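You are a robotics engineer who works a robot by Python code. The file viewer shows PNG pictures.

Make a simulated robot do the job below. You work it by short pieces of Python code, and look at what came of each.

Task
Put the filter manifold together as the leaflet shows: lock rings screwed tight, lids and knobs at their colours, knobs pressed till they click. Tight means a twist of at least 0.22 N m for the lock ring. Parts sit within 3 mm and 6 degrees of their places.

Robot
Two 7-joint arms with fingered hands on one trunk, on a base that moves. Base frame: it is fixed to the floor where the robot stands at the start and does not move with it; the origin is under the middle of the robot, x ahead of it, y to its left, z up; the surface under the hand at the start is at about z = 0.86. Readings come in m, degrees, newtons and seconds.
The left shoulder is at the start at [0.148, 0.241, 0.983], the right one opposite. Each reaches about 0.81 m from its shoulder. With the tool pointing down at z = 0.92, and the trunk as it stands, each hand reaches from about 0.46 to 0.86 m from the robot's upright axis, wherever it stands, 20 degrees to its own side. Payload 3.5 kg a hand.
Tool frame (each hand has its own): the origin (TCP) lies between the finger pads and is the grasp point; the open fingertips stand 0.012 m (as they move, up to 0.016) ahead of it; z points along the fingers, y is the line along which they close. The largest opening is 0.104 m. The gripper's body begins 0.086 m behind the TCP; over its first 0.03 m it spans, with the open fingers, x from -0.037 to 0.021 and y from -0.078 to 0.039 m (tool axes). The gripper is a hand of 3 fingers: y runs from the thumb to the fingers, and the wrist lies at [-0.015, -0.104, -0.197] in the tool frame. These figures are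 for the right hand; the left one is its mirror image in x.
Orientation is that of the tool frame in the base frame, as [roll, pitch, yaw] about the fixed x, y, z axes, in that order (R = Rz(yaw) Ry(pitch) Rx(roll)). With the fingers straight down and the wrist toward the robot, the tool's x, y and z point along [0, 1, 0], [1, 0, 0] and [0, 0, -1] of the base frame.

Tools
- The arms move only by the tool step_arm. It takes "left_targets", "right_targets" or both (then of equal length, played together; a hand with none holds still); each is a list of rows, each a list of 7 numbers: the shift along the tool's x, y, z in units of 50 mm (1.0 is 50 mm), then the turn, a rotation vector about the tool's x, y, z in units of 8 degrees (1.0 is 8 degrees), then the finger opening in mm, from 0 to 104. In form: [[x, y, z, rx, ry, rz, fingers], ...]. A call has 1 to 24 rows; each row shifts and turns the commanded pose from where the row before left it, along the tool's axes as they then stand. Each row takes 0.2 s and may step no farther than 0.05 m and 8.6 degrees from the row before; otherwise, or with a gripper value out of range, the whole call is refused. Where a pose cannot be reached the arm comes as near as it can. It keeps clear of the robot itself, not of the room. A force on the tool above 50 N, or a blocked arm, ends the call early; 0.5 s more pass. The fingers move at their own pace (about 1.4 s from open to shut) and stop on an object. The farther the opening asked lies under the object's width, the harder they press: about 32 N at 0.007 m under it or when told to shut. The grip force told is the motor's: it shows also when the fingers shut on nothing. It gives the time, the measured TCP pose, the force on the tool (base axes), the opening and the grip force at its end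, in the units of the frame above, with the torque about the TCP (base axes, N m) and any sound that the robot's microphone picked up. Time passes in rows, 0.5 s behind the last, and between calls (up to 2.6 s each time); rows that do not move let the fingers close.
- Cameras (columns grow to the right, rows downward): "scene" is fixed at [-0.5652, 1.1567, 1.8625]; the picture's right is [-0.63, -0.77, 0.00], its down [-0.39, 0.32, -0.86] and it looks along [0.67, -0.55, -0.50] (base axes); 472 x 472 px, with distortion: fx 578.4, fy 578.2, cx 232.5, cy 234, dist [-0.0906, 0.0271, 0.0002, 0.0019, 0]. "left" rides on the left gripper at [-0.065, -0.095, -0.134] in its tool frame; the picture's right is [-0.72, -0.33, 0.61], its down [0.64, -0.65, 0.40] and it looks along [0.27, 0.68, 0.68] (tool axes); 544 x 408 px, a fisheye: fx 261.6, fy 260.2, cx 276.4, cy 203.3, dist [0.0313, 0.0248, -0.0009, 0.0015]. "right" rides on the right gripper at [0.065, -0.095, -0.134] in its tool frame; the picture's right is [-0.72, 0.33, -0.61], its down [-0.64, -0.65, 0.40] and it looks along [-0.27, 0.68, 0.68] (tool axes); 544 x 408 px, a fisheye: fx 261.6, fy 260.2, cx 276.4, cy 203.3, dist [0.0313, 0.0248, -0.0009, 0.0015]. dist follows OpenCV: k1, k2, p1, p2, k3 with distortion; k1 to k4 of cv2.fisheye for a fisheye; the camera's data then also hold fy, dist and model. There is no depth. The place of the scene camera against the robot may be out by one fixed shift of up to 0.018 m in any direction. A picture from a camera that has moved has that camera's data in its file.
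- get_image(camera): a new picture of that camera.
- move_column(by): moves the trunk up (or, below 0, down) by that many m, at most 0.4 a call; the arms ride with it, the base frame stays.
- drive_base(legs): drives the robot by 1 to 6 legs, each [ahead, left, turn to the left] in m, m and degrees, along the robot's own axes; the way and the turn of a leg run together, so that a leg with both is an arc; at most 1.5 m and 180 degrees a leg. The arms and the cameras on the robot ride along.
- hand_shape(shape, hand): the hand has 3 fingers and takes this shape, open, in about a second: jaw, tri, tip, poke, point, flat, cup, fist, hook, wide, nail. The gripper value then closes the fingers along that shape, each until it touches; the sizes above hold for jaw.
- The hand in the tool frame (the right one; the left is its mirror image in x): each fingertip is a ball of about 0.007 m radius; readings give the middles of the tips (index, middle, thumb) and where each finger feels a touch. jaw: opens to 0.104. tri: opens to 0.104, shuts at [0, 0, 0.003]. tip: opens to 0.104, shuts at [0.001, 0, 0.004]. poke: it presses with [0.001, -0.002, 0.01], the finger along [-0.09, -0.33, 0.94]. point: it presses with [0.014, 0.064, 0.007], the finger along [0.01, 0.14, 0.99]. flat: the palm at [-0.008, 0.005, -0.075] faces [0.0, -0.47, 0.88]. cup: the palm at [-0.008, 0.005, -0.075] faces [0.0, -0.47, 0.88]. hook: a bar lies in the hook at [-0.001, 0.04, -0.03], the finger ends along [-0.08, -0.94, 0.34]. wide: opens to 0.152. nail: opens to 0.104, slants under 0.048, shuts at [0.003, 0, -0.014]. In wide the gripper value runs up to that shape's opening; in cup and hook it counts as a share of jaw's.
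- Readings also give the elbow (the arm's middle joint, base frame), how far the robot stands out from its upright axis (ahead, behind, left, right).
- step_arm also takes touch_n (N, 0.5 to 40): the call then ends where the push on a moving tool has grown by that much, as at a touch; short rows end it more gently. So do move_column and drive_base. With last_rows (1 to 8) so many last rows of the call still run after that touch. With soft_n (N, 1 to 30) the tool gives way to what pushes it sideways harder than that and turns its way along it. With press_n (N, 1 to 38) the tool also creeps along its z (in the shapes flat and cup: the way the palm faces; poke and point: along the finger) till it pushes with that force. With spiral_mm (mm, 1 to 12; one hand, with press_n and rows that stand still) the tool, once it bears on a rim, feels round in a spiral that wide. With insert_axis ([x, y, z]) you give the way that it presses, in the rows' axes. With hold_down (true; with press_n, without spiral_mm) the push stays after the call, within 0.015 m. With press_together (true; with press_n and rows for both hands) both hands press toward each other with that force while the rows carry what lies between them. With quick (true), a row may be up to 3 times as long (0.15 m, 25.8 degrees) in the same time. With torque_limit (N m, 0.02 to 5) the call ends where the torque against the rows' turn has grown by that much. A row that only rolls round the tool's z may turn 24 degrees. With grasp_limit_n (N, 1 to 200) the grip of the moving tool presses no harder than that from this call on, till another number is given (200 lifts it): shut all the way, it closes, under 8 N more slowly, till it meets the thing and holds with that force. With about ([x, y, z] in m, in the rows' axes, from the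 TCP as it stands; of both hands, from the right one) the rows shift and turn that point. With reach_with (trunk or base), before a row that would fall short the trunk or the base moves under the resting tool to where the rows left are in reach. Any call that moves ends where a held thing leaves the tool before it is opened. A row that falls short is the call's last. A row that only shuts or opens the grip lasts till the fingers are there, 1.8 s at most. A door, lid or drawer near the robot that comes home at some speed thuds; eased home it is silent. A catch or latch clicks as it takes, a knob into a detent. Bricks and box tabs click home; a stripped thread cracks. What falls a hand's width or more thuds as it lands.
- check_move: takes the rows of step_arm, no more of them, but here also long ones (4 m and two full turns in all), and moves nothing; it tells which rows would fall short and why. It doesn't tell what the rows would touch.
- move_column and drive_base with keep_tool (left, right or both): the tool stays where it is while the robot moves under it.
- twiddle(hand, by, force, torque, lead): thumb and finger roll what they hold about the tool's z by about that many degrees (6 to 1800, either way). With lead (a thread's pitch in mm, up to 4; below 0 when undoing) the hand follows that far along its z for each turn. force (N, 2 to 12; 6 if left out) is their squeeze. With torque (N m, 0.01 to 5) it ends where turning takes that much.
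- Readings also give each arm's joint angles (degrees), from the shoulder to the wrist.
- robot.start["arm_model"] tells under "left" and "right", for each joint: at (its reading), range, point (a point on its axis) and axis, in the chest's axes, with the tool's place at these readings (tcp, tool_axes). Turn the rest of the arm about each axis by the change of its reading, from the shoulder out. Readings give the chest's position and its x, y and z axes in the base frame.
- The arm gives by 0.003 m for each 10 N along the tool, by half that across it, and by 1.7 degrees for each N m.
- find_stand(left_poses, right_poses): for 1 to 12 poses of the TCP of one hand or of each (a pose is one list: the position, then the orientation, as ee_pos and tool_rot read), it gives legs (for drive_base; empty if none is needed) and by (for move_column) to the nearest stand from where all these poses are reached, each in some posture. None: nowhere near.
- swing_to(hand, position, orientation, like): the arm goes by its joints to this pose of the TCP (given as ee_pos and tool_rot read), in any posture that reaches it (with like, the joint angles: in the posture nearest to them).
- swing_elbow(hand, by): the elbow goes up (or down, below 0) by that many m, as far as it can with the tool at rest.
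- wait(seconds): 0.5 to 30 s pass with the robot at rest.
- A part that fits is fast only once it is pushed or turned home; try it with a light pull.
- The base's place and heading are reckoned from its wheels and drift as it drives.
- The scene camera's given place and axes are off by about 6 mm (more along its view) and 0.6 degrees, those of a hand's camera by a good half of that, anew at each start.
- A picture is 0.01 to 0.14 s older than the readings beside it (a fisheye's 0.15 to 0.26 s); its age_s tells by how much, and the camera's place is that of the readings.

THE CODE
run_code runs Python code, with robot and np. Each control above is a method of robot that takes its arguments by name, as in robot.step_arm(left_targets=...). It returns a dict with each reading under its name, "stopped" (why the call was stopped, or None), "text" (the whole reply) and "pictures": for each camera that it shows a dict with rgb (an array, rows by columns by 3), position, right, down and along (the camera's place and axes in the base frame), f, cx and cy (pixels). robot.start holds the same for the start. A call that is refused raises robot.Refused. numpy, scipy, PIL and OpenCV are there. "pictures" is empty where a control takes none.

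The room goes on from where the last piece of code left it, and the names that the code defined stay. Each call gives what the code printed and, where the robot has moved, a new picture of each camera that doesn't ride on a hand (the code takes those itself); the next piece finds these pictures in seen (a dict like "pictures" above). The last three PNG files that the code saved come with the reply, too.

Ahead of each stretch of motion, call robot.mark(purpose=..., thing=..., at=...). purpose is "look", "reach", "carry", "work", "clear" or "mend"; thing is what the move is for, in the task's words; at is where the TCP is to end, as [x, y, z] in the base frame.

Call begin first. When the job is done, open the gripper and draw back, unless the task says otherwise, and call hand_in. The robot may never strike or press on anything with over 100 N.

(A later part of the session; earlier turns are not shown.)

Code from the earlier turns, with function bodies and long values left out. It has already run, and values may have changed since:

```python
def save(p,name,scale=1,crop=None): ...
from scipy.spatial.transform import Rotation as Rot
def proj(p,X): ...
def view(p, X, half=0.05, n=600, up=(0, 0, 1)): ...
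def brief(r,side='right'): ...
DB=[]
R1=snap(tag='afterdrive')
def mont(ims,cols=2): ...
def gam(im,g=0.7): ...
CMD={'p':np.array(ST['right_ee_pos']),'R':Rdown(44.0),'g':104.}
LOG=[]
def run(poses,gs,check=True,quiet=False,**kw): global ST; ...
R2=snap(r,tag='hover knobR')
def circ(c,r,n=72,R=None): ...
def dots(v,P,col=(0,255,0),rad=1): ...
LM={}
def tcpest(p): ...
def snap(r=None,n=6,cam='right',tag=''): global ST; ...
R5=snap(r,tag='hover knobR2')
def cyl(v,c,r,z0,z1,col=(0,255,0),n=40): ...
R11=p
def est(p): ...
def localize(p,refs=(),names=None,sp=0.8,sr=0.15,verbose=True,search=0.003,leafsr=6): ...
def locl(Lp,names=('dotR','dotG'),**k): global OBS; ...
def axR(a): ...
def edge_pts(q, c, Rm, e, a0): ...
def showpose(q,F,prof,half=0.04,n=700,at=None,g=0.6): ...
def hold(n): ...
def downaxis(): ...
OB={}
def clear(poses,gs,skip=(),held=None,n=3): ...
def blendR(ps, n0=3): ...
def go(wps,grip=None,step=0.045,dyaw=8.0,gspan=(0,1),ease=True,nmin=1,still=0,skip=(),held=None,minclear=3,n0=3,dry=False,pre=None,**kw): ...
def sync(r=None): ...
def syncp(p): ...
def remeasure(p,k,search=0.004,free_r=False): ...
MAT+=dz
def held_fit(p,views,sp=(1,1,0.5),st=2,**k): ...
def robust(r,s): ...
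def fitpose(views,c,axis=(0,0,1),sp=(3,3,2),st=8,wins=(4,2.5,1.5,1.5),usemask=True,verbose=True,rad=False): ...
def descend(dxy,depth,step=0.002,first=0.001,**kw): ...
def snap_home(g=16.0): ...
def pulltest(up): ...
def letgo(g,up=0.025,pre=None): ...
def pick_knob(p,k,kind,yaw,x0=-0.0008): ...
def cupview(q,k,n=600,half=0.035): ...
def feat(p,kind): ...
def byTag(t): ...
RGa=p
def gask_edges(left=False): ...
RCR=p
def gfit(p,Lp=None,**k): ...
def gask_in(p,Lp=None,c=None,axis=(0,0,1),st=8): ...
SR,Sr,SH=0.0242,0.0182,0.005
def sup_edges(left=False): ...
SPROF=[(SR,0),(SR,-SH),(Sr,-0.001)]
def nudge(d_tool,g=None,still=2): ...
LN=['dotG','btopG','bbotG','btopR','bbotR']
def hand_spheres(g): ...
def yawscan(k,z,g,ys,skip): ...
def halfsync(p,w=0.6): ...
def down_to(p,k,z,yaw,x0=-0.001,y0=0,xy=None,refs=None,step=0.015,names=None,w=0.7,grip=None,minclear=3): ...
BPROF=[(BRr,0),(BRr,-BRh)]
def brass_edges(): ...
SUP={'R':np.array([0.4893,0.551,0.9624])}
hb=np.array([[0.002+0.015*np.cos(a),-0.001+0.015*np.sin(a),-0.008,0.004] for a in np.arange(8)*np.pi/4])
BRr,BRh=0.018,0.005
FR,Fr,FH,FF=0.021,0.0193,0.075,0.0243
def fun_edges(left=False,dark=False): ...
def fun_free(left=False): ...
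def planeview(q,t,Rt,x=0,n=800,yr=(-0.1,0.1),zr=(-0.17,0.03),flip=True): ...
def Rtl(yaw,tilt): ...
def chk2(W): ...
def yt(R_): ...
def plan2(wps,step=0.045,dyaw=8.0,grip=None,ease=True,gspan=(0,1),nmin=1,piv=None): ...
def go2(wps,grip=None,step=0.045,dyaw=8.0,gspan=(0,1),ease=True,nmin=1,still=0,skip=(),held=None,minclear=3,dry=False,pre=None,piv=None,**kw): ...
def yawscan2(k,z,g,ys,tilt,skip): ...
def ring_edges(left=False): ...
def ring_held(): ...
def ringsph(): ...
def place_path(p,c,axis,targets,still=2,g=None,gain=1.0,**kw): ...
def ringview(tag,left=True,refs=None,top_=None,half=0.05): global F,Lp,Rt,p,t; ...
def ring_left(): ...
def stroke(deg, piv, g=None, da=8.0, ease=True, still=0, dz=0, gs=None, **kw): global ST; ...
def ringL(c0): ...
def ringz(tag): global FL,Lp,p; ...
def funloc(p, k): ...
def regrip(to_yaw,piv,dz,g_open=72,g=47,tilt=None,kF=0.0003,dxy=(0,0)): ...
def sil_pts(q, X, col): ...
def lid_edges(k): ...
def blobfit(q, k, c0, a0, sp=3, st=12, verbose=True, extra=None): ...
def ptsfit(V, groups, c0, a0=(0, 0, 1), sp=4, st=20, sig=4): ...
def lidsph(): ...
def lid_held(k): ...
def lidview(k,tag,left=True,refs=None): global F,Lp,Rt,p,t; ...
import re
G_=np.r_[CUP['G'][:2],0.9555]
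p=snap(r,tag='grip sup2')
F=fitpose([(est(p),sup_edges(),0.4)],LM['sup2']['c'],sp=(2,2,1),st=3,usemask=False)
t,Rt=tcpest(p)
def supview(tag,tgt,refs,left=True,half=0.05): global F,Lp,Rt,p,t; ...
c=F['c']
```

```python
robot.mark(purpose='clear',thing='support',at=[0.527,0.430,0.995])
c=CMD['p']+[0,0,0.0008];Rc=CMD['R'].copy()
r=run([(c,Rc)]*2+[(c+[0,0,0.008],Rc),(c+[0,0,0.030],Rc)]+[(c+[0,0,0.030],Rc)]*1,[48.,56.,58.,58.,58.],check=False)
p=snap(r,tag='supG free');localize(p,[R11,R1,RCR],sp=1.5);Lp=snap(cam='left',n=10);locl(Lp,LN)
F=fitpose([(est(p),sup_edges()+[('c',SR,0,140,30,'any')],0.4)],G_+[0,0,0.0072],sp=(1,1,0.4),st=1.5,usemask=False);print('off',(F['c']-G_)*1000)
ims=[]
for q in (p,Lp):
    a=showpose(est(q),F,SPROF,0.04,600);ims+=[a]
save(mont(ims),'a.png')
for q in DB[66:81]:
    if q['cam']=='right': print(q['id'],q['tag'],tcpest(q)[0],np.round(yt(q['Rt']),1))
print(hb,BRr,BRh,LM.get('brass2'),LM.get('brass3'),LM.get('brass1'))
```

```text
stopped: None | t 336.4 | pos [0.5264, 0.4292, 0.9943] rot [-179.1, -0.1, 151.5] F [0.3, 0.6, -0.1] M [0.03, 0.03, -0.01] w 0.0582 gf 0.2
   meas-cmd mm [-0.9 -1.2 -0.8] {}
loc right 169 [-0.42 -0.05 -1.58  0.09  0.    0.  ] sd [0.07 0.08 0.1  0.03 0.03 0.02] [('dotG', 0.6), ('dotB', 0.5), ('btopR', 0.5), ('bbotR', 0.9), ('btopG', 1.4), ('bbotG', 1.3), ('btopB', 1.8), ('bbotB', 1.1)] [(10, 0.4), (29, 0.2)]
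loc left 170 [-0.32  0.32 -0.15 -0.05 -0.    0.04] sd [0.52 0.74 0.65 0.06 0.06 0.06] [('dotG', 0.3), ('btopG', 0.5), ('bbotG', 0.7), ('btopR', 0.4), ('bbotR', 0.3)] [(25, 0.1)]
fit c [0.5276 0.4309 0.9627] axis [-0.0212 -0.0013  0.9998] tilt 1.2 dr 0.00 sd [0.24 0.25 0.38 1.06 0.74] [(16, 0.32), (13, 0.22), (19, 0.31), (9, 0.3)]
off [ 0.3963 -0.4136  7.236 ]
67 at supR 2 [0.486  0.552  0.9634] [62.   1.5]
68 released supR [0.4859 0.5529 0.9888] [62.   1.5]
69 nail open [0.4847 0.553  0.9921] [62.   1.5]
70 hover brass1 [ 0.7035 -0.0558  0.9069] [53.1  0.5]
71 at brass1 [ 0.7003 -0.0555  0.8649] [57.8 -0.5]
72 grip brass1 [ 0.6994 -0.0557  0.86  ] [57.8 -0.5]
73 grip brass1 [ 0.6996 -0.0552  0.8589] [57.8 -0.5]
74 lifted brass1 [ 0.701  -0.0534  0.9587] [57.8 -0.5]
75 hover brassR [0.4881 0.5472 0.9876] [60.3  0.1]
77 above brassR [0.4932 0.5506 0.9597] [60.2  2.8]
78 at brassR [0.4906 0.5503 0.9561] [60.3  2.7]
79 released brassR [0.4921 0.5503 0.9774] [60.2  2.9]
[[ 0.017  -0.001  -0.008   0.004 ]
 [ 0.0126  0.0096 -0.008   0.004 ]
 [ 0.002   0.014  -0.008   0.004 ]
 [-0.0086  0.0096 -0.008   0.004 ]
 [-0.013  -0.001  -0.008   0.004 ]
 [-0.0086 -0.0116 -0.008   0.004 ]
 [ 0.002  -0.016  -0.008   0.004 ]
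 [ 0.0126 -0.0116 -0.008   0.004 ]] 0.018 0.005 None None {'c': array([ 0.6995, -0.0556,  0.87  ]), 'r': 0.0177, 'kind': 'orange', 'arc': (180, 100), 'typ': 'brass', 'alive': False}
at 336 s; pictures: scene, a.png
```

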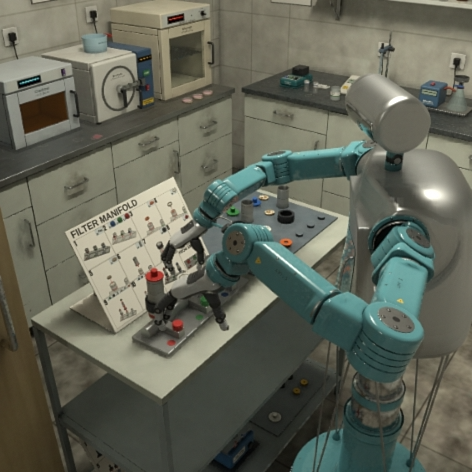

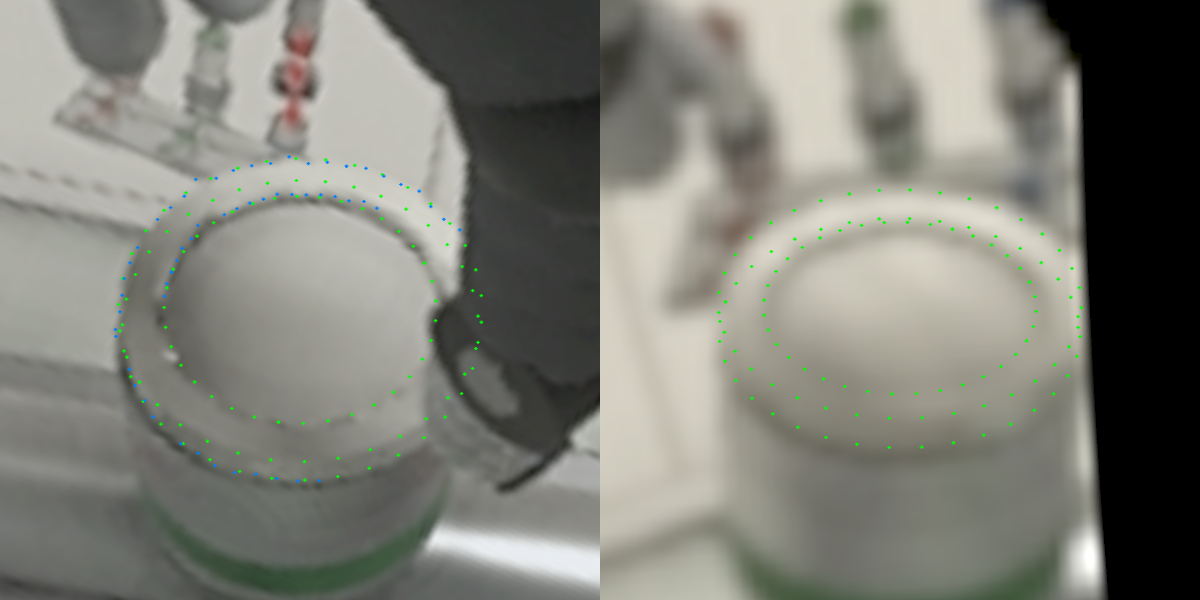

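```python
SUP['G']=F['c'].copy();OB['cupG'][4]=0.963
BR={}
for k,ids in [('brass2',[70,71,74,81,82,83]),('brass3',[70,74,81,82,83])]:
    Fb=fitpose([(est(DB[i]),[('c',BRr,0,180,100,'orange'),('c',BRr,-BRh,0,60,'orange')],0.5) for i in ids],np.r_[OB[k][:2],0.871],sp=(4,4,0.3),st=0.1,wins=(3,2,1.5));BR[k]=Fb['c']
    OB[k][0],OB[k][1]=Fb['c'][:2]
for k,ids in [('fun3',[70,74,81,82,83,28]),('fun2',[28,29,57,59,60,2,96])]:
    Ff=fitpose([(est(DB[i]),[('s',FR,0.012,0.07,1,'any'),('s',FR,0.012,0.07,-1,'any'),('c',FR,FH,180,80,'any')],0.5) for i in ids],np.r_[OB[k][:2],MAT],sp=(4,4,0.2),st=0.1,wins=(4,3,2,1.5));BR[k]=Ff['c']
ims=[]
for i,k in [(81,'brass2'),(74,'brass2'),(81,'brass3'),(74,'brass3'),(81,'fun3'),(74,'fun3'),(28,'fun2'),(57,'fun2')]:
    c=BR[k];v=view(est(DB[i]),c+[0,0,0.035*(k[0]=='f')],0.06 if k[0]=='f' else 0.035,380);v['rgb']=gam(v,0.7).copy()
    if k[0]=='f': cyl(v,c,FR,MAT,MAT+FH)
    else: dots(v,circ(c,BRr,24))
    ims.append(v)
save(mont(ims,4),'a.png')
SHAPE='nail'
for k in ['brass2','brass3']:
    print(k);yawscan2(BR[k],0.860,46,range(-60,81,20),0,[k])
SHAPE='jaw'
```

```text
fit c [ 0.7846 -0.122   0.8711] axis [ 0.0001 -0.0003  1.    ] tilt 0.0 dr -0.00 sd [0.4  0.11 0.26 0.1  0.1 ] [(23, 0.26), (6, 0.35), (33, 0.2), (8, 0.17), (13, 0.55), (26, 0.16), (4, 0.77), (33, 0.15), (4, 0.37), (33, 0.12), (4, 0.36)]
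fit c [ 0.8884 -0.1874  0.871 ] axis [ 0.0003 -0.0002  1.    ] tilt 0.0 dr -0.00 sd [0.56 0.22 0.28 0.1  0.1 ] [(33, 0.23), (16, 0.3), (14, 0.42), (26, 0.15), (13, 0.63), (26, 0.13), (12, 0.24), (25, 0.13), (15, 0.49)]
fit c [ 0.7966 -0.2002  0.8654] axis [-0.0002 -0.0002  1.    ] tilt 0.0 dr 0.00 sd [0.15 0.1  0.12 0.09 0.1 ] [(47, 0.12), (12, 0.47), (33, 0.7), (4, 0.48), (27, 0.46), (46, 0.12), (26, 0.37), (43, 0.4), (45, 0.21), (21, 0.42), (43, 0.26), (46, 0.29), (24, 0.44), (47, 0.18), (47, 0.36)]
fit c [ 0.7942 -0.022   0.8659] axis [-0.0007 -0.0004  1.    ] tilt 0.0 dr 0.00 sd [0.12 0.23 0.14 0.1  0.09] [(48, 0.19), (45, 0.35), (22, 0.5), (44, 0.15), (36, 0.35), (5, 0.58), (47, 0.42), (48, 0.15), (24, 0.32)]
brass2
-60 {'fun3': (11.5, 0, 2)} | ok
-40 {'ring3': (15.0, 0, 9)} | ok
-20 {'ring3': (-3.0, 0, 9), 'lidB': (13.8, 0, 1)} | ok
0 {'ring3': (-15.7, 0, 9), 'lidB': (11.7, 0, 1), 'lkB': (19.9, 0, 2)} | ok
20 {'ring3': (-12.4, 0, 9), 'lidB': (18.8, 0, 1)} | ok
40 {'ring3': (3.2, 0, 9)} | ok
60 {} | ok
80 {'fun2': (18.0, 0, 2), 'fun3': (9.0, 0, 10)} | ok
brass3
-60 {'lidB': (-4.4, 0, 8), 'lkB': (-2.9, 0, 9)} | ok
-40 {'lidB': (5.2, 0, 8), 'lkB': (14.9, 0, 9)} | ok
-20 {'fun3': (15.4, 0, 11), 'lidB': (18.8, 0, 8)} | ok
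0 {'fun3': (3.0, 0, 10)} | ok
20 {'fun3': (0.8, 0, 10)} | row 3 (row 3: the arm is stretched; short by 0.02 m and 0.0 degrees; t
40 {'fun3': (12.5, 0, 10)} | row 2, 3 (row 2: the arm is stretched; short by 0.012 m and 1.0 degree
60 {'lidB': (13.2, 0, 1)} | row 2, 3 (row 2: the arm is stretched; short by 0.054 m and 5.0 degree
80 {'lkB': (11.2, 0, 2), 'lidB': (1.1, 0, 1)} | row 2, 3 (row 2: the arm is stretched; short by 0.092 m and 13.0 degre
at 336 s; pictures: scene, a.png
```

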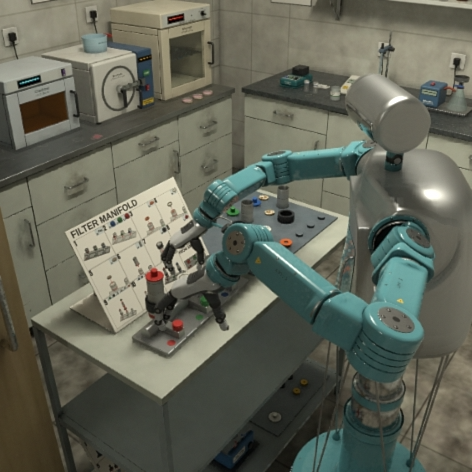

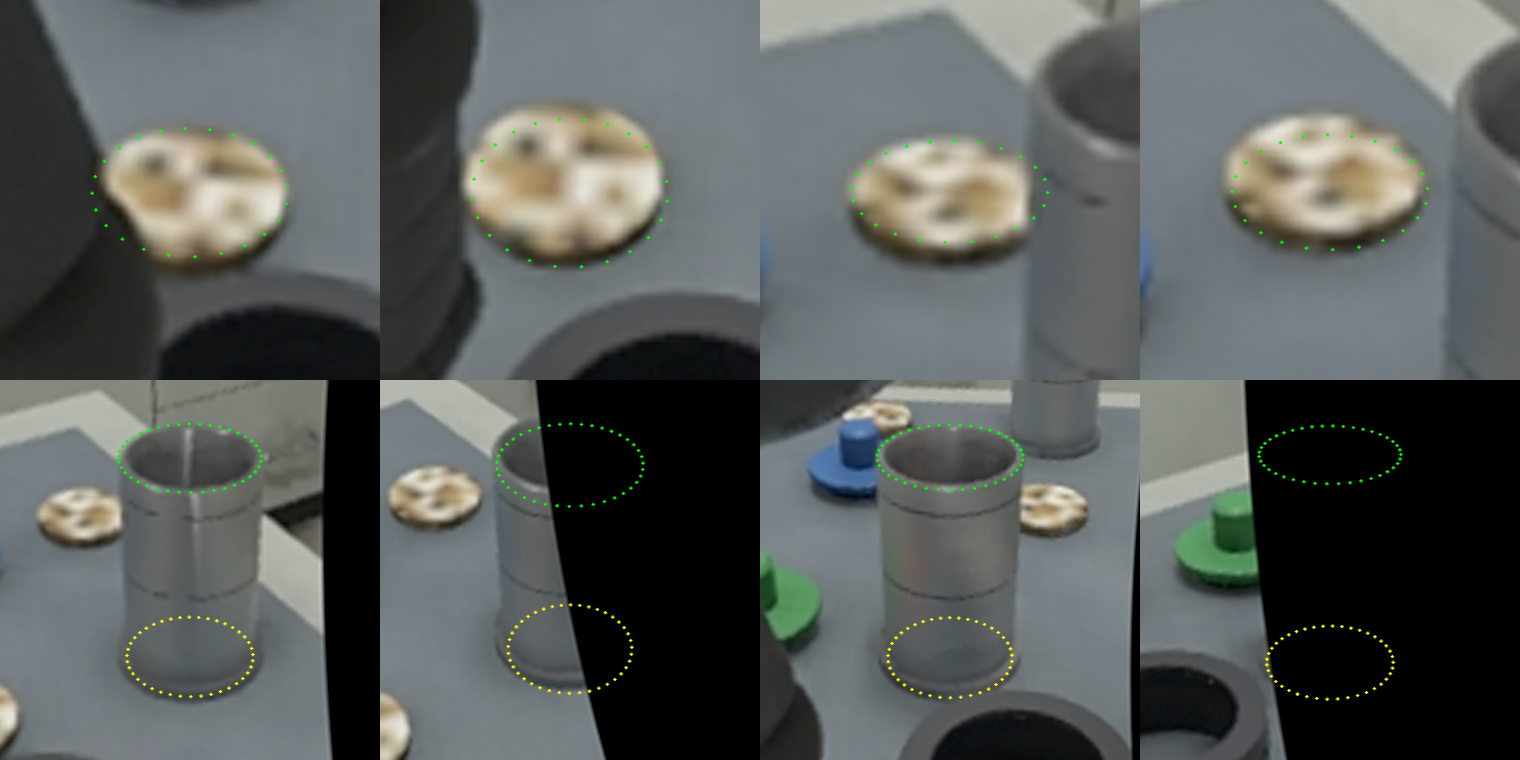

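```python
for k,ids in [('brass2',[70,71,81,82,83]),('brass3',[70,81,82,83,28])]:
    Fb=fitpose([(est(DB[i]),[('c',BRr,0,180,100,'orange')],0.5) for i in ids],np.r_[OB[k][:2],0.871],sp=(4,4,0.2),st=0.1,wins=(3,2,1.5));BR[k]=Fb['c']
    OB[k][0],OB[k][1]=Fb['c'][:2]
Ff=fitpose([(est(DB[i]),[('s',FR,0.012,0.07,1,'any'),('s',FR,0.012,0.07,-1,'any'),('c',FR,FH,180,80,'any'),('c',Fr,FH,0,60,'lum',-1)],0.5) for i in [70,81,82,83,28]],BR['fun3'],sp=(4,4,0.2),st=0.1,wins=(4,3,2,1.5));BR['fun3']=Ff['c']
for k in ['fun2','fun3']: OB[k][0],OB[k][1]=BR[k][:2]
SHAPE='nail';yawscan2(BR['brass2'],0.860,46,range(45,71,5),0,['brass2']);SHAPE='jaw'
for s in LOG:
    ck=float(re.search(r'clock: (.*)',s).group(1))
    if 134<ck<162:
        g=lambda k:(re.search(k+r': (.*)',s) or [0,'-'])[1]
        print(ck,g('right_ee_pos'),g('right_shape'),g('right_grip_width'),g('right_gripper_force'),g('right_wrist_force'),g('right_fingertips'))
```

```text
fit c [ 0.7844 -0.122   0.8711] axis [-0.0001 -0.0002  1.    ] tilt 0.0 dr 0.00 sd [0.33 0.11 0.19 0.1  0.1 ] [(23, 0.28), (33, 0.2), (26, 0.18), (33, 0.11), (33, 0.1)]
fit c [ 0.8876 -0.1872  0.8712] axis [-0.0002 -0.      1.    ] tilt 0.0 dr 0.00 sd [0.38 0.22 0.16 0.1  0.1 ] [(33, 0.12), (26, 0.15), (26, 0.15), (25, 0.19), (24, 0.29)]
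fit c [ 0.7967 -0.2003  0.8655] axis [ 0.0018 -0.0013  1.    ] tilt 0.1 dr 0.00 sd [0.14 0.1  0.1  0.09 0.09] [(48, 0.1), (11, 0.51), (10, 0.38), (27, 0.41), (47, 0.19), (24, 0.42), (20, 0.28), (44, 0.35), (47, 0.28), (21, 0.5), (19, 0.39), (41, 0.27), (46, 0.32), (22, 0.45), (19, 0.39), (46, 0.2), (47, 0.27)]
45 {'ring3': (7.6, 0, 9), 'fun3': (19.2, 0, 13)} | ok
50 {'ring3': (12.2, 0, 9), 'fun3': (17.1, 0, 11)} | ok
55 {'ring3': (16.8, 0, 9), 'fun3': (14.2, 0, 11)} | ok
60 {'fun3': (11.4, 0, 11)} | ok
65 {'fun3': (8.8, 0, 11)} | ok
70 {'fun3': (6.4, 0, 11)} | ok
134.7 [0.4861, 0.5527, 0.9631] jaw 0.0431 9.9 [0.4, -0.4, 4.2] [[0.006, 0.0286, 0.0037], [-0.0108, 0.0282, 0.0033], [0.0004, -0.027, 0.0025]]
136.8 [0.4849, 0.5528, 0.9923] jaw 0.0558 0.1 [-0.4, 0.4, -0.6] [[0.0055, 0.0348, 0.004], [-0.0125, 0.0352, 0.004], [-0.0001, -0.0367, 0.0023]]
141.9 [0.7039, -0.0554, 0.9092] nail 0.0444 0.0 [0.1, 0.1, 0.3] [[0.001, 0.0292, -0.0138], [-0.0089, -0.0042, -0.0468], [-0.0007, -0.0294, -0.0137]]
143.1 [0.7015, -0.0546, 0.8647] nail 0.0444 0.2 [0.7, 0.1, -0.5] [[0.001, 0.0292, -0.0138], [-0.0089, -0.0042, -0.0468], [-0.0007, -0.0294, -0.0137]]
144.4 [0.7003, -0.0541, 0.86] nail 0.0444 0.2 [0.7, -0.4, 0.6] [[0.001, 0.0292, -0.0138], [-0.0089, -0.0042, -0.0468], [-0.0007, -0.0294, -0.0137]]
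146.1 [0.7011, -0.0569, 0.858] nail 0.0335 5.0 [-0.5, 1.1, 1.2] [[0.0016, 0.0216, -0.0144], [-0.0093, -0.0047, -0.0484], [0.0012, -0.0253, -0.0165]]
148.0 [0.701, -0.0534, 0.9587] nail 0.0293 5.1 [0.4, 0.1, -0.7] [[0.0026, 0.0218, -0.0132], [-0.008, -0.0044, -0.0565], [0.0017, -0.0235, -0.0158]]
152.2 [0.487, 0.5478, 0.9873] nail 0.0294 5.5 [0.3, 0.0, -0.2] [[0.0026, 0.0218, -0.0132], [-0.008, -0.0044, -0.0565], [0.0017, -0.0235, -0.0158]]
153.3 [0.4928, 0.5503, 0.96] nail 0.0294 4.6 [-0.7, 0.3, -0.4] [[0.0026, 0.0218, -0.0132], [-0.008, -0.0044, -0.0565], [0.0017, -0.0235, -0.0158]]
155.0 [0.4907, 0.5488, 0.9572] nail 0.0287 4.8 [-0.1, 0.4, 1.4] [[0.0015, 0.0212, -0.0137], [-0.0082, -0.0026, -0.0574], [0.002, -0.0239, -0.0136]]
157.4 [0.4925, 0.5498, 0.9773] nail 0.0405 0.1 [1.2, -0.5, 0.4] [[0.0002, 0.0275, -0.0153], [-0.0083, -0.0033, -0.0474], [0.001, -0.0287, -0.0132]]
at 336 s; pictures: scene
```

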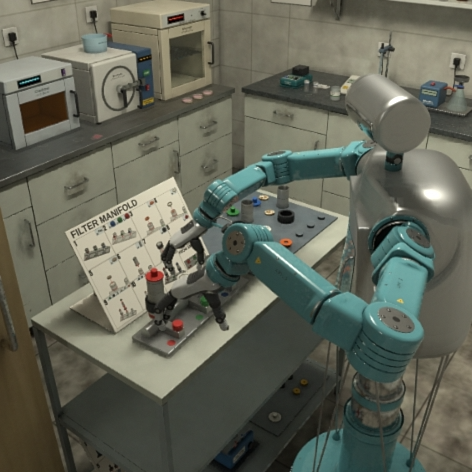

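```python
robot.mark(purpose='reach',thing='brass disc',at=[0.784,-0.122,0.860])
r=robot.hand_shape(shape='nail',hand='right');ST=r;LOG.append(r['text']);SHAPE='nail';CMD['g']=104.;brief(r)
sync(r);b_=BR['brass2'];pb=np.array([0.0007,0,0])
W=[(0.555,0.36,1.01,61,0),(0.70,0.06,1.005,55,0),(b_[0]-0.006,b_[1]+0.012,0.975,52,0),(b_[0],b_[1],0.94,52,0),(b_[0],b_[1],0.90,52,0)]
r=go2(W,grip=46,gspan=(0,0.55),still=2,minclear=8,piv=pb)
p=snap(r,tag='hover brass2');localize(p,[R5,R2,RGa]);t,Rt=tcpest(p)
F=fitpose([(est(p),[('c',BRr,0,190,100,'orange')],0.4)],b_,sp=(3,3,0.2),st=0.1,wins=(4,3,2,1.5));print(t,(F['c']-t)@Rt*1000)
save(mont([showpose(est(p),F,BPROF,0.04,600),gam(view(est(p),b_+[0,0,0.02],0.13,600),0.6)]),'a.png')
```

```text
stopped: None | t 337.3 | pos [0.5264, 0.4292, 0.9942] rot [-179.1, -0.1, 151.5] F [-0.6, -0.1, 0.1] M [0.03, -0.04, 0.01] w 0.0972 gf 0.0
rows 17 clearance {}
stopped: None | t 341.4 | pos [0.7897, -0.1207, 0.9042] rot [-180.0, 0.2, 142.5] F [-0.6, -0.7, 0.2] M [0.02, 0.0, -0.02] w 0.0454 gf 0.1
   meas-cmd mm [4.7 1.8 4.2] {'right_mean force': [0.23, 0.16, -0.18]}
loc right 171 [-0.89 -0.12 -0.58  0.15  0.08 -0.14] sd [0.12 0.15 0.36 0.09 0.1  0.05] [('sup3', 0.5), ('ring2', 0.4), ('ring3', 0.5)] []
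fit c [ 0.7834 -0.1214  0.8711] axis [ 0. -0.  1.] tilt 0.0 dr -0.00 sd [0.23 0.16 0.2  0.1  0.1 ] [(24, 0.12)]
[ 0.7888 -0.1208  0.9036] [ 3.9579 -3.8325 32.532 ]
at 341 s; pictures: scene, a.png
```

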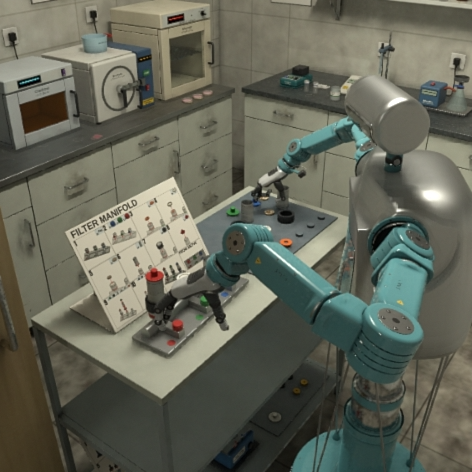

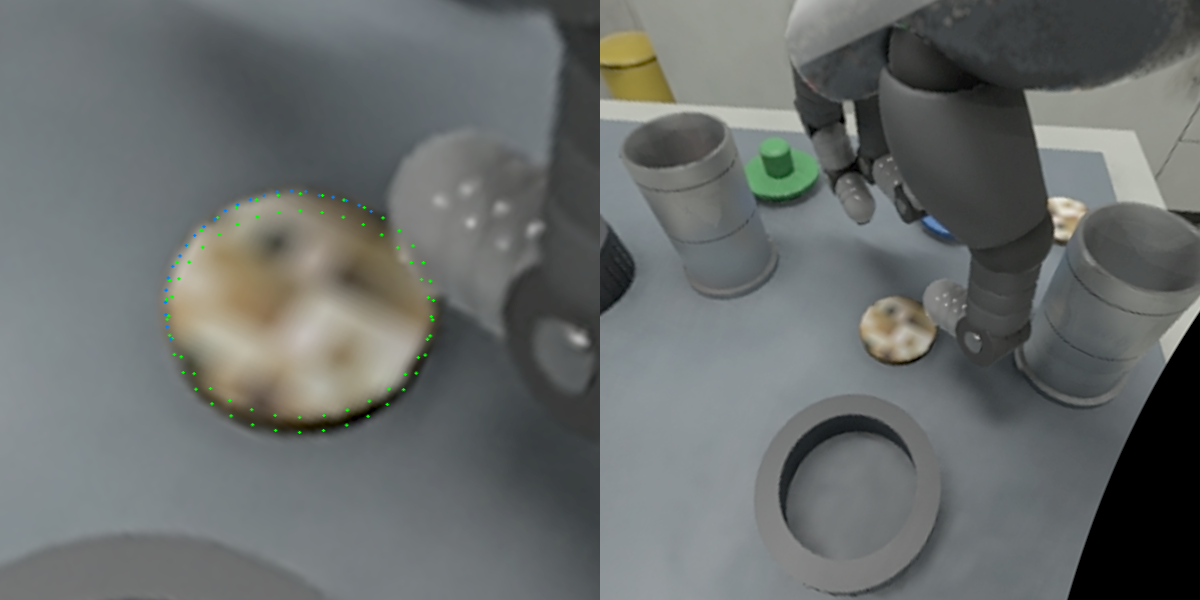

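```python
F=fitpose([(est(p),[('c',BRr,0,200,85,'any'),('c',BRr,-BRh,0,60,'lum',-1)],0.4)],F['c'],sp=(2,2,0.2),st=0.1,wins=(2,1.5));b_=F['c'].copy()
halfsync(p,0.85)
r=go2([(b_[0],b_[1],0.884,52,0),(b_[0],b_[1],0.8655,52,0)],piv=pb,step=0.012,skip=['brass2'],still=2)
p=snap(r,tag='at brass2');localize(p,[R5,R2,RGa]);t,Rt=tcpest(p)
F=fitpose([(est(p),brass_edges(),0.4)],b_,sp=(2,2,0.3),st=0.1,wins=(3,2,1.5),usemask=False);print(t,(F['c']-t)@Rt*1000,r['right_fingertips'])
save(showpose(est(p),F,BPROF,0.04,600)['rgb'],'a.png')
```

```text
fit c [ 0.7834 -0.1216  0.871 ] axis [0.0001 0.0001 1.    ] tilt 0.0 dr -0.00 sd [0.18 0.16 0.2  0.1  0.1 ] [(21, 0.28), (20, 0.24)]
rows 5 clearance {'ring3': (13.7, 4, 9), 'fun3': (16.5, 4, 11)}
stopped: None | t 342.8 | pos [0.7831, -0.1225, 0.8684] rot [-179.9, 0.2, 141.9] F [-0.6, 0.5, -0.3] M [-0.01, -0.01, 0.0] w 0.0454 gf 0.1
   meas-cmd mm [-0.9 -0.4  2.9] {'right_mean force': [-0.01, -0.02, -0.27]}
loc right 172 [-1.27  1.32 -2.54  0.03  0.05 -0.06] sd [0.1  0.15 0.24 0.06 0.08 0.04] [('sup3', 0.5), ('ring2', 0.4), ('ring3', 0.3)] []
fit c [ 0.7836 -0.1215  0.8711] axis [-0.0002 -0.0001  1.    ] tilt 0.0 dr 0.00 sd [0.25 0.17 0.28 0.1  0.1 ] [(28, 0.26), (16, 0.12)]
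[ 0.7818 -0.1212  0.8659] [-1.6364  0.8583 -5.2127] [[0.001, 0.0302, -0.0135], [-0.0086, -0.0041, -0.0469], [0.0008, -0.0313, -0.0151]]
at 343 s; pictures: scene, a.png
```

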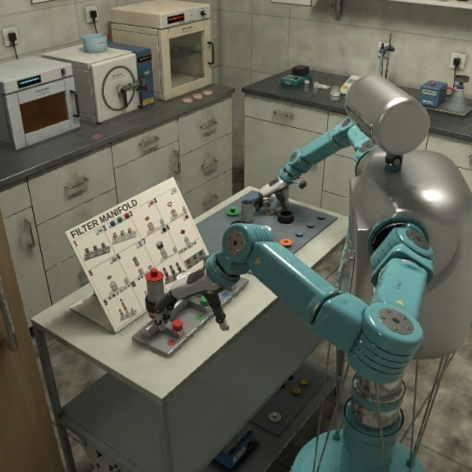

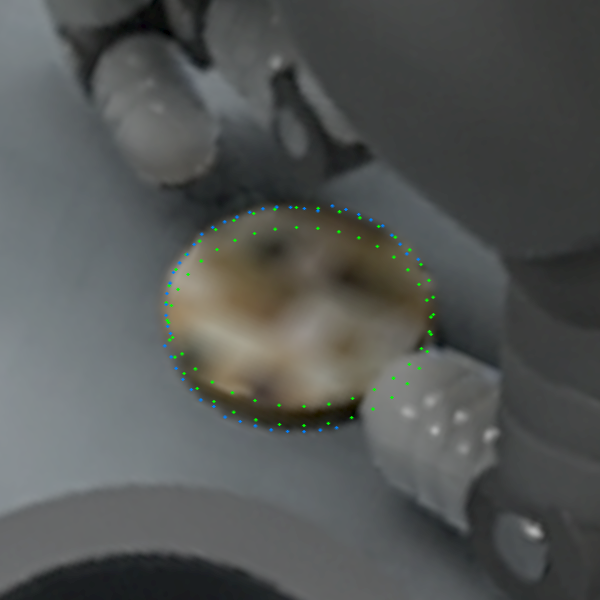

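```python
c=CMD['p']+CMD['R']@np.array([-0.0026,0.0008,0.002]);Rc=CMD['R'].copy()
r=run([(c,Rc)]*5,[46.]*5,check=False,press_n=3)
p=snap(r,tag='on mat brass2');localize(p,[R5,R2,RGa]);t,Rt=tcpest(p)
F=fitpose([(est(p),brass_edges(),0.4)],b_,sp=(2,2,0.3),st=0.1,wins=(3,2,1.5),usemask=False);print(t,(F['c']-t)@Rt*1000,r['right_fingertips'])
save(showpose(est(p),F,BPROF,0.04,600)['rgb'],'a.png')
```

```text
stopped: None | t 344.3 | pos [0.7856, -0.1224, 0.8588] rot [-179.9, 0.3, 141.9] F [0.5, 0.6, 2.3] M [0.05, -0.03, 0.01] w 0.0455 gf 0.0
   meas-cmd mm [-0.9  0.6 -4.7] {'right_mean force': [0.03, -0.21, 0.95], 'right_touch': [[0.0054, 0.0271, -0.0065], None, [-0.0025, -0.0262, -0.0067]]}
loc right 173 [-1.02  0.05  0.4   0.05 -0.   -0.09] sd [0.13 0.15 0.24 0.06 0.14 0.05] [('ring2', 0.3), ('ring3', 0.3)] []
fit c [ 0.7837 -0.1213  0.8712] axis [-0.0003 -0.      1.    ] tilt 0.0 dr 0.00 sd [0.25 0.17 0.28 0.1  0.1 ] [(23, 0.13), (16, 0.09)]
[ 0.7846 -0.1224  0.8592] [  1.3162   0.3033 -11.9836] [[0.0014, 0.0316, -0.0135], [-0.0086, -0.0041, -0.0469], [0.0008, -0.0313, -0.0151]]
at 344 s; pictures: scene, a.png
```

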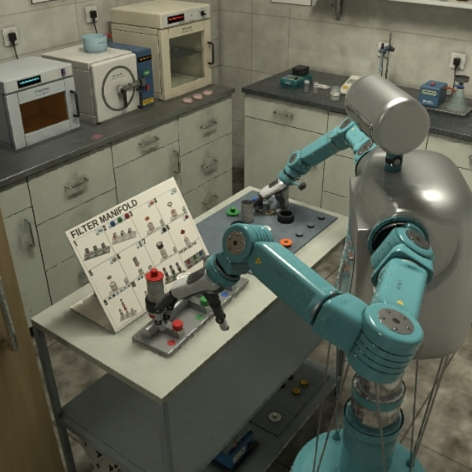

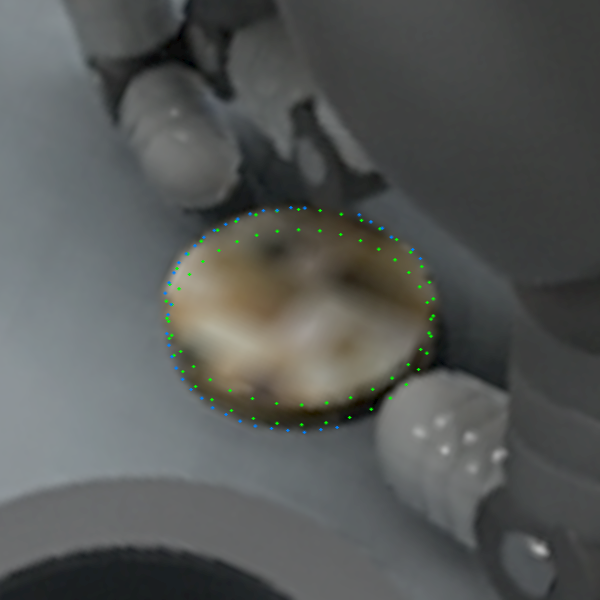

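```python
c=CMD['p'].copy();Rc=CMD['R'].copy()
r=run([(c,Rc)]*4,[46.,0.,0.,0.],check=False,press_n=3,grasp_limit_n=5)
print(r['right_fingertips'])
p=snap(r,tag='grip brass2');localize(p,[R5,R2,RGa]);t,Rt=tcpest(p)
F=fitpose([(est(p),brass_edges(),0.4)],F['c'],sp=(2,2,1),st=4,wins=(3,2,1.5),usemask=False);print(t,(F['c']-t)@Rt*1000,F['R'][:,2]@Rt)
save(showpose(est(p),F,BPROF,0.04,600)['rgb'],'a.png')
```

```text
stopped: None | t 344.9 | pos [0.7854, -0.1223, 0.8587] rot [-179.8, 0.3, 141.9] F [-0.1, 0.2, 3.3] M [0.02, 0.03, -0.01] w 0.0459 gf 0.1
   meas-cmd mm [-0.2  0.1 -0.1] {'right_touch': [[0.0044, 0.0271, -0.0058], None, [-0.0015, -0.026, -0.006]], 'right hand out of reach, approached as far as the arm can': 'row 1 (row 1: joint 5 at its end (1 is at the shoulder); short by 0.0 m and 0.0 degrees)'}
[[0.0014, 0.0316, -0.0135], [-0.0086, -0.0041, -0.0469], [0.0008, -0.0313, -0.0151]]
loc right 174 [-1.03  0.16  0.41  0.09 -0.03 -0.03] sd [0.13 0.15 0.24 0.06 0.14 0.04] [('ring2', 0.3), ('ring3', 0.3)] []
fit c [ 0.7838 -0.1212  0.871 ] axis [-0.002  -0.0141  0.9999] tilt 0.8 dr -0.00 sd [0.63 0.37 0.78 1.08 0.9 ] [(26, 0.15), (15, 0.1)]
[ 0.7844 -0.1221  0.8591] [  0.9669   0.3577 -11.9388] [-0.0118 -0.0142 -0.9998]
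at 345 s; pictures: scene, a.png
```

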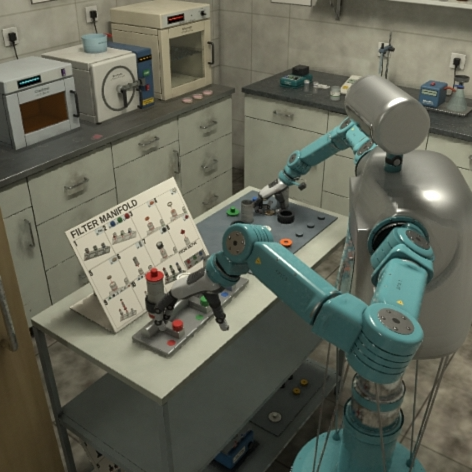

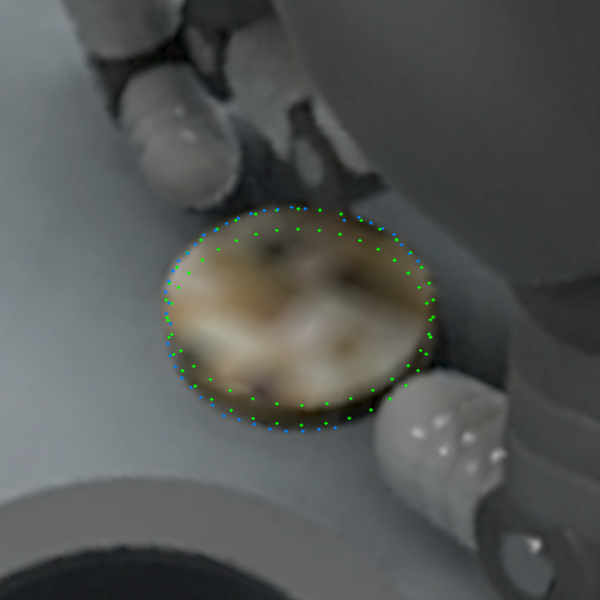

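```python
print(r['right_joint angles'],r['right_elbow'],r['chest position'],r.get("right joints allow a turn about the tool's z of"))
print([j['range'] for j in robot.start['arm_model']['right']['joints']] if 'joints' in robot.start['arm_model']['right'] else robot.start['arm_model']['right'])
print(robot.check_move(right_targets=[[0,0,0,0,0,0,0]]).get('right hand would fall short'))
print(robot.check_move(right_targets=[[0,0,-0.16,0,0,0,0]]*6).get('right hand would fall short'))
```

```text
[51.9, 87.3, -92.8, 62.6, 165.0, -30.1, -82.7] [0.5142, -0.2288, 1.2296] [0.1025, 0.1264, 1.2612] [10.0, -30.0]
{'at': [161.1, 20.13, -70.56, 81.0, 99.27, -115.17, 65.08], 'range': [[-66.0, 170.0], [-23.0, 147.0], [-147.0, 147.0], [2.0, 144.0], [-164.0, 164.0], [-115.0, 115.0], [-172.0, 172.0]], 'point': [[0.02, -0.1735, 0.0], [0.02, -0.2405, 0.0], [0.0475, -0.2717, 0.0804], [0.1057, -0.3189, 0.2798], [0.1011, -0.2595, 0.3521], [0.0709, -0.1042, 0.4559], [0.1176, -0.1042, 0.4269]], 'axis': [[0.0, -1.0, 0.0], [0.9461, 0.0, -0.3239], [0.3041, -0.3442, 0.8883], [-0.9293, -0.3124, 0.1971], [-0.1595, 0.8206, 0.5488], [0.4785, -0.422, 0.77], [0.8493, -0.0001, -0.5279]], 'slides': [False, False, False, False, False, False, False], 'tcp': [0.2394, -0.0891, 0.3096], 'tool_axes': [[0.0005, 1.0, 0.0005], [0.9327, -0.0006, 0.3606], [0.3606, 0.0003, -0.9327]]}
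None
None
at 345 s; pictures: scene
```

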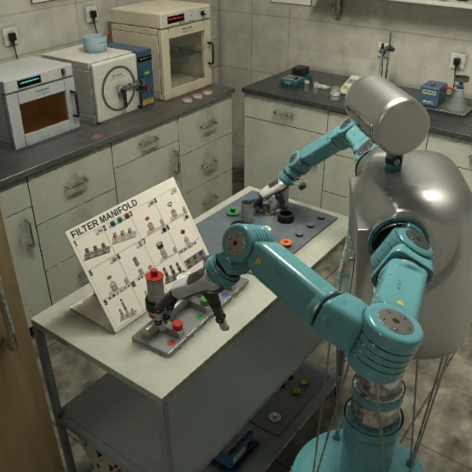

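```python
c=CMD['p'].copy();Rc=CMD['R'].copy()
r=run([(c,Rc)]*3,[0.,0.,0.],check=False,grasp_limit_n=5)
print(r['right_fingertips'])
p=snap(r,tag='grip brass2');localize(p,[R5,R2,RGa]);t,Rt=tcpest(p)
F=fitpose([(est(p),brass_edges(),0.4)],F['c'],sp=(2,2,1),st=4,wins=(3,2,1.5),usemask=False);print(t,(F['c']-t)@Rt*1000,F['R'][:,2]@Rt)
save(showpose(est(p),F,BPROF,0.04,600)['rgb'],'a.png')
```

```text
stopped: None | t 346.0 | pos [0.7855, -0.1225, 0.8584] rot [-179.8, 0.3, 141.9] F [0.3, 0.5, 1.3] M [0.05, 0.02, -0.01] w 0.033 gf 4.7
   meas-cmd mm [ 0.1 -0.2 -0.3] {'right_mean force': [0.59, 0.15, 1.96], 'right_touch': [[0.0041, 0.0173, -0.0102], None, [0.0002, -0.0194, -0.013]]}
[[0.0021, 0.022, -0.014], [-0.0098, -0.0036, -0.049], [0.0009, -0.0256, -0.0154]]
loc right 175 [-0.97  0.29  0.65  0.07 -0.01 -0.1 ] sd [0.13 0.15 0.24 0.06 0.14 0.04] [('ring2', 0.3), ('ring3', 0.3)] []
fit c [ 0.7836 -0.1213  0.8711] axis [-0.0097  0.0074  0.9999] tilt 0.7 dr 0.00 sd [0.63 0.37 0.78 1.17 0.93] [(24, 0.23), (16, 0.1)]
[ 0.7845 -0.1222  0.8591] [  1.1864   0.1118 -12.0278] [ 0.0076 -0.0026 -1.    ]
at 346 s; pictures: scene, a.png
```

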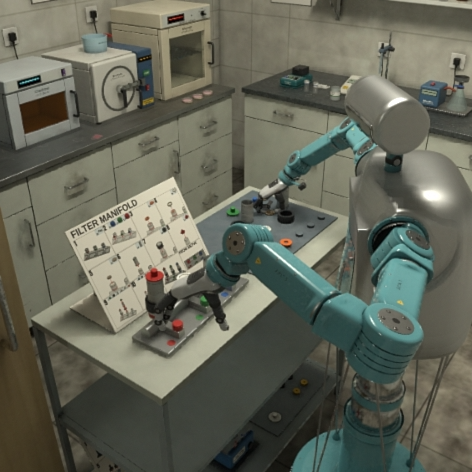

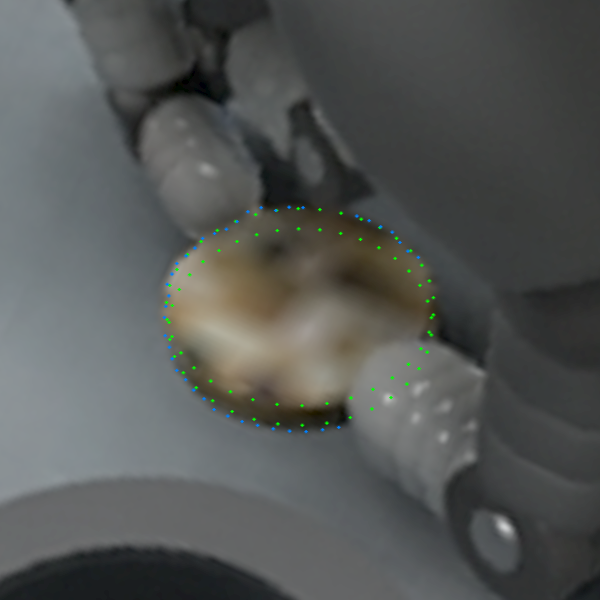

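```python
HELD=((F['c']-t)@Rt,F['R'][:,2]@Rt);OB.pop('brass2');syncp(p);CMD['p'][2]-=0.001
robot.mark(purpose='carry',thing='brass disc',at=[0.528,0.431,0.956])
c=CMD['p'].copy();Rc=CMD['R'].copy()
r=run([(c+[0,0,z],Rc) for z in (0.008,0.016,0.024,0.032,0.044,0.060)],[0.]*6)
assert not r['stopped'] and r['right_grip_width']>0.025
c=CMD['p']+CMD['R']@HELD[0];S_=SUP['G']
W=[(c[0],c[1],0.965,52,0),(c[0]-0.03,c[1]+0.05,1.0,52,0),(0.60,0.27,1.015,57,0),(S_[0]+0.005,S_[1]-0.02,1.008,60,0),(S_[0],S_[1],0.997,60,0),(S_[0],S_[1],0.986,60,0)]
r=go2(W,piv=HELD[0],held=hb,still=2,step=0.04);print(r.get('right_touch'),r['right_joint angles'])
def brassview(tag,tgt,refs,left=True,half=0.04,st=4):
    global p,Lp,F,t,Rt
    p=snap(ST,tag=tag);localize(p,refs);t,Rt=tcpest(p);V=[(est(p),brass_edges(),0.4)];qs=[p]
    if left: Lp=snap(cam='left',n=10);locl(Lp,LN);qs.append(Lp)
    F=held_fit(p,V,sp=(1.5,1.5,1),st=st,usemask=False,wins=(3,2,1.5));print(t,(F['c']-t)@Rt*1000,F['R'][:,2]@Rt,'off',(F['c']-tgt)*1000)
    ims=[]
    for q in qs:
        a=showpose(est(q),F,BPROF,half,600,at=(F['c']+tgt)/2);dots(a,circ(tgt,SR,36),(255,0,0));ims+=[a,gam(view(est(q),(F['c']+tgt)/2,half,600),0.6)]
    save(mont(ims),'a.png')
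brassview('brass over G',S_,[R11,R1,RCR])
```

```text
stopped: None | t 347.6 | pos [0.7862, -0.1213, 0.9178] rot [-179.8, 0.3, 141.9] F [-0.5, 0.4, -0.9] M [-0.01, -0.02, 0.0] w 0.029 gf 5.0
   meas-cmd mm [ 1.7  0.9 -0.3] {'right_touch': [[0.0023, 0.0173, -0.0067], None, [0.0023, -0.0177, -0.0068]]}
rows 18 clearance {'cupG': (15.0, 17, 18)}
stopped: None | t 351.8 | pos [0.53, 0.4346, 0.9771] rot [179.9, -0.1, 150.0] F [0.7, 0.4, -0.2] M [0.04, 0.01, 0.02] w 0.0288 gf 3.3
   meas-cmd mm [1.4 4.4 3.1] {'right_mean force': [0.2, 0.16, -0.2], 'right_touch': [[-0.0012, 0.0155, -0.0081], None, [0.0009, -0.0191, -0.0072]]}
[[-0.0012, 0.0155, -0.0081], None, [0.0009, -0.0191, -0.0072]] [62.3, 24.8, -61.8, 95.8, 35.7, -77.0, 43.7]
loc right 176 [-0.11 -0.45 -0.9  -0.13  0.03  0.02] sd [0.07 0.06 0.12 0.03 0.03 0.02] [('dotG', 0.6), ('dotB', 0.5), ('btopR', 0.6), ('bbotR', 0.9), ('btopG', 1.8), ('bbotG', 1.2)] [(10, 0.4), (32, 0.2)]
loc left 177 [ 0.1   0.11 -0.44 -0.06 -0.    0.02] sd [0.53 0.73 0.67 0.06 0.06 0.06] [('dotG', 0.4), ('btopG', 0.7), ('bbotG', 0.7), ('btopR', 0.4), ('bbotR', 0.3)] [(23, 0.1)]
fit c [0.5266 0.4346 0.9875] axis [-0.0254  0.0697  0.9972] tilt 4.3 dr 0.00 sd [0.59 0.58 0.82 2.27 1.08] [(17, 0.39), (11, 0.2)]
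[0.5299 0.4342 0.9762] [  3.0852  -1.2346 -11.3269] [ 0.0579  0.0472 -0.9972] off [-1.0099  3.706  24.7991]
at 352 s; pictures: scene, a.png
```

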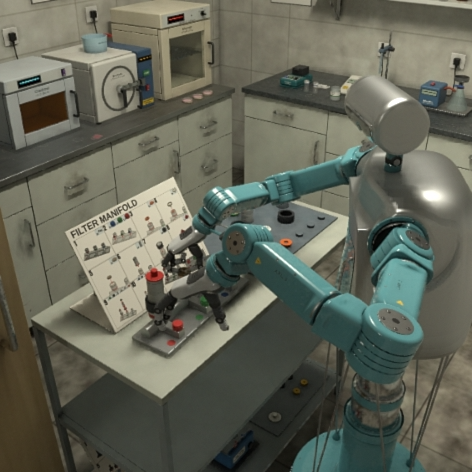

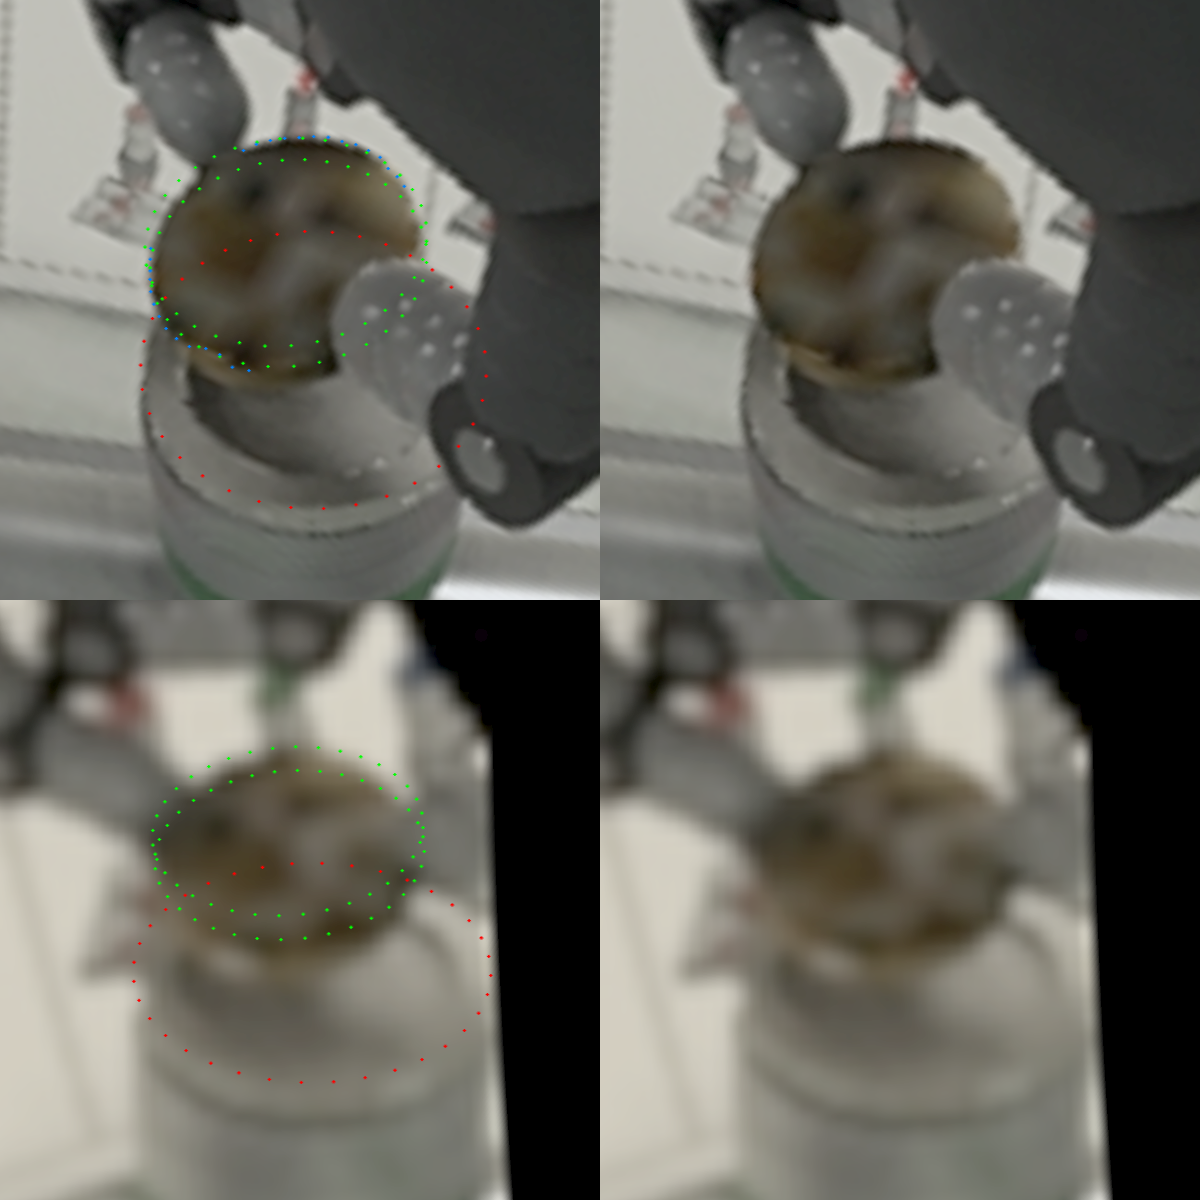

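```python
def brass_multi(p,Lp=None,starts=(-5,5,12,20,28)):
    t,Rt=tcpest(p);best=None
    V=[(est(p),[('c',BRr,0,200,85,'any'),('c',BRr,-BRh,-30,50,'any')],0.4)]
    if Lp is not None: V.append((est(Lp),[('c',BRr,0,180,50,'any'),('c',BRr,-BRh,0,50,'any')],0.6))
    for a in starts:
        Ra=Rot.from_euler('y',-a,degrees=True).as_matrix();pv=np.array([0.0015,-0.0005,-0.0075])
        c0=t+Rt@(pv+Ra@[0,0,-0.0028]);ax=Rt@Ra@[0,0,-1.]
        F=fitpose(V,c0,ax,sp=(1.5,1.5,1.5),st=6,usemask=False,wins=(2.5,2,1.5),verbose=False)
        sc=0
        for q,e,a0,E,nn,ok,sig in F['M']:
            d=((proj(q,edge_pts(q,F['c'],F['R'],e,a0)[0])-E)*nn).sum(1)[ok];sc+=np.exp(-(d/0.45)**2).sum()
        print(a,'score %.1f'%sc,((F['c']-t)@Rt*1000).round(1),(F['R'][:,2]@Rt).round(3))
        if best is None or sc>best[0]: best=(sc,F)
    return best[1]
F=brass_multi(p,Lp);print('off',(F['c']-S_)*1000,F['R'][:,2])
ims=[]
for q in (p,Lp):
    a=showpose(est(q),F,[(BRr,0),(BRr,-BRh)],0.03,700);ims+=[a]
save(mont(ims),'a.png')
```

```text
-5 score 28.4 [ 2.4 -1.1 -9.5] [ 0.064 -0.03  -0.998]
5 score 32.7 [ 2.4 -1.3 -9.5] [ 0.137  0.011 -0.99 ]
12 score 32.0 [ 2.6 -1.3 -9.4] [ 0.157  0.019 -0.987]
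20 score 30.2 [ 3.4 -1.4 -9.8] [ 0.222  0.049 -0.974]
28 score 24.4 [ 3.8 -0.9 -9.8] [ 0.357  0.042 -0.933]
off [-0.4748  3.3349 22.9377] [-0.1123  0.0784  0.9906]
at 352 s; pictures: a.png
```

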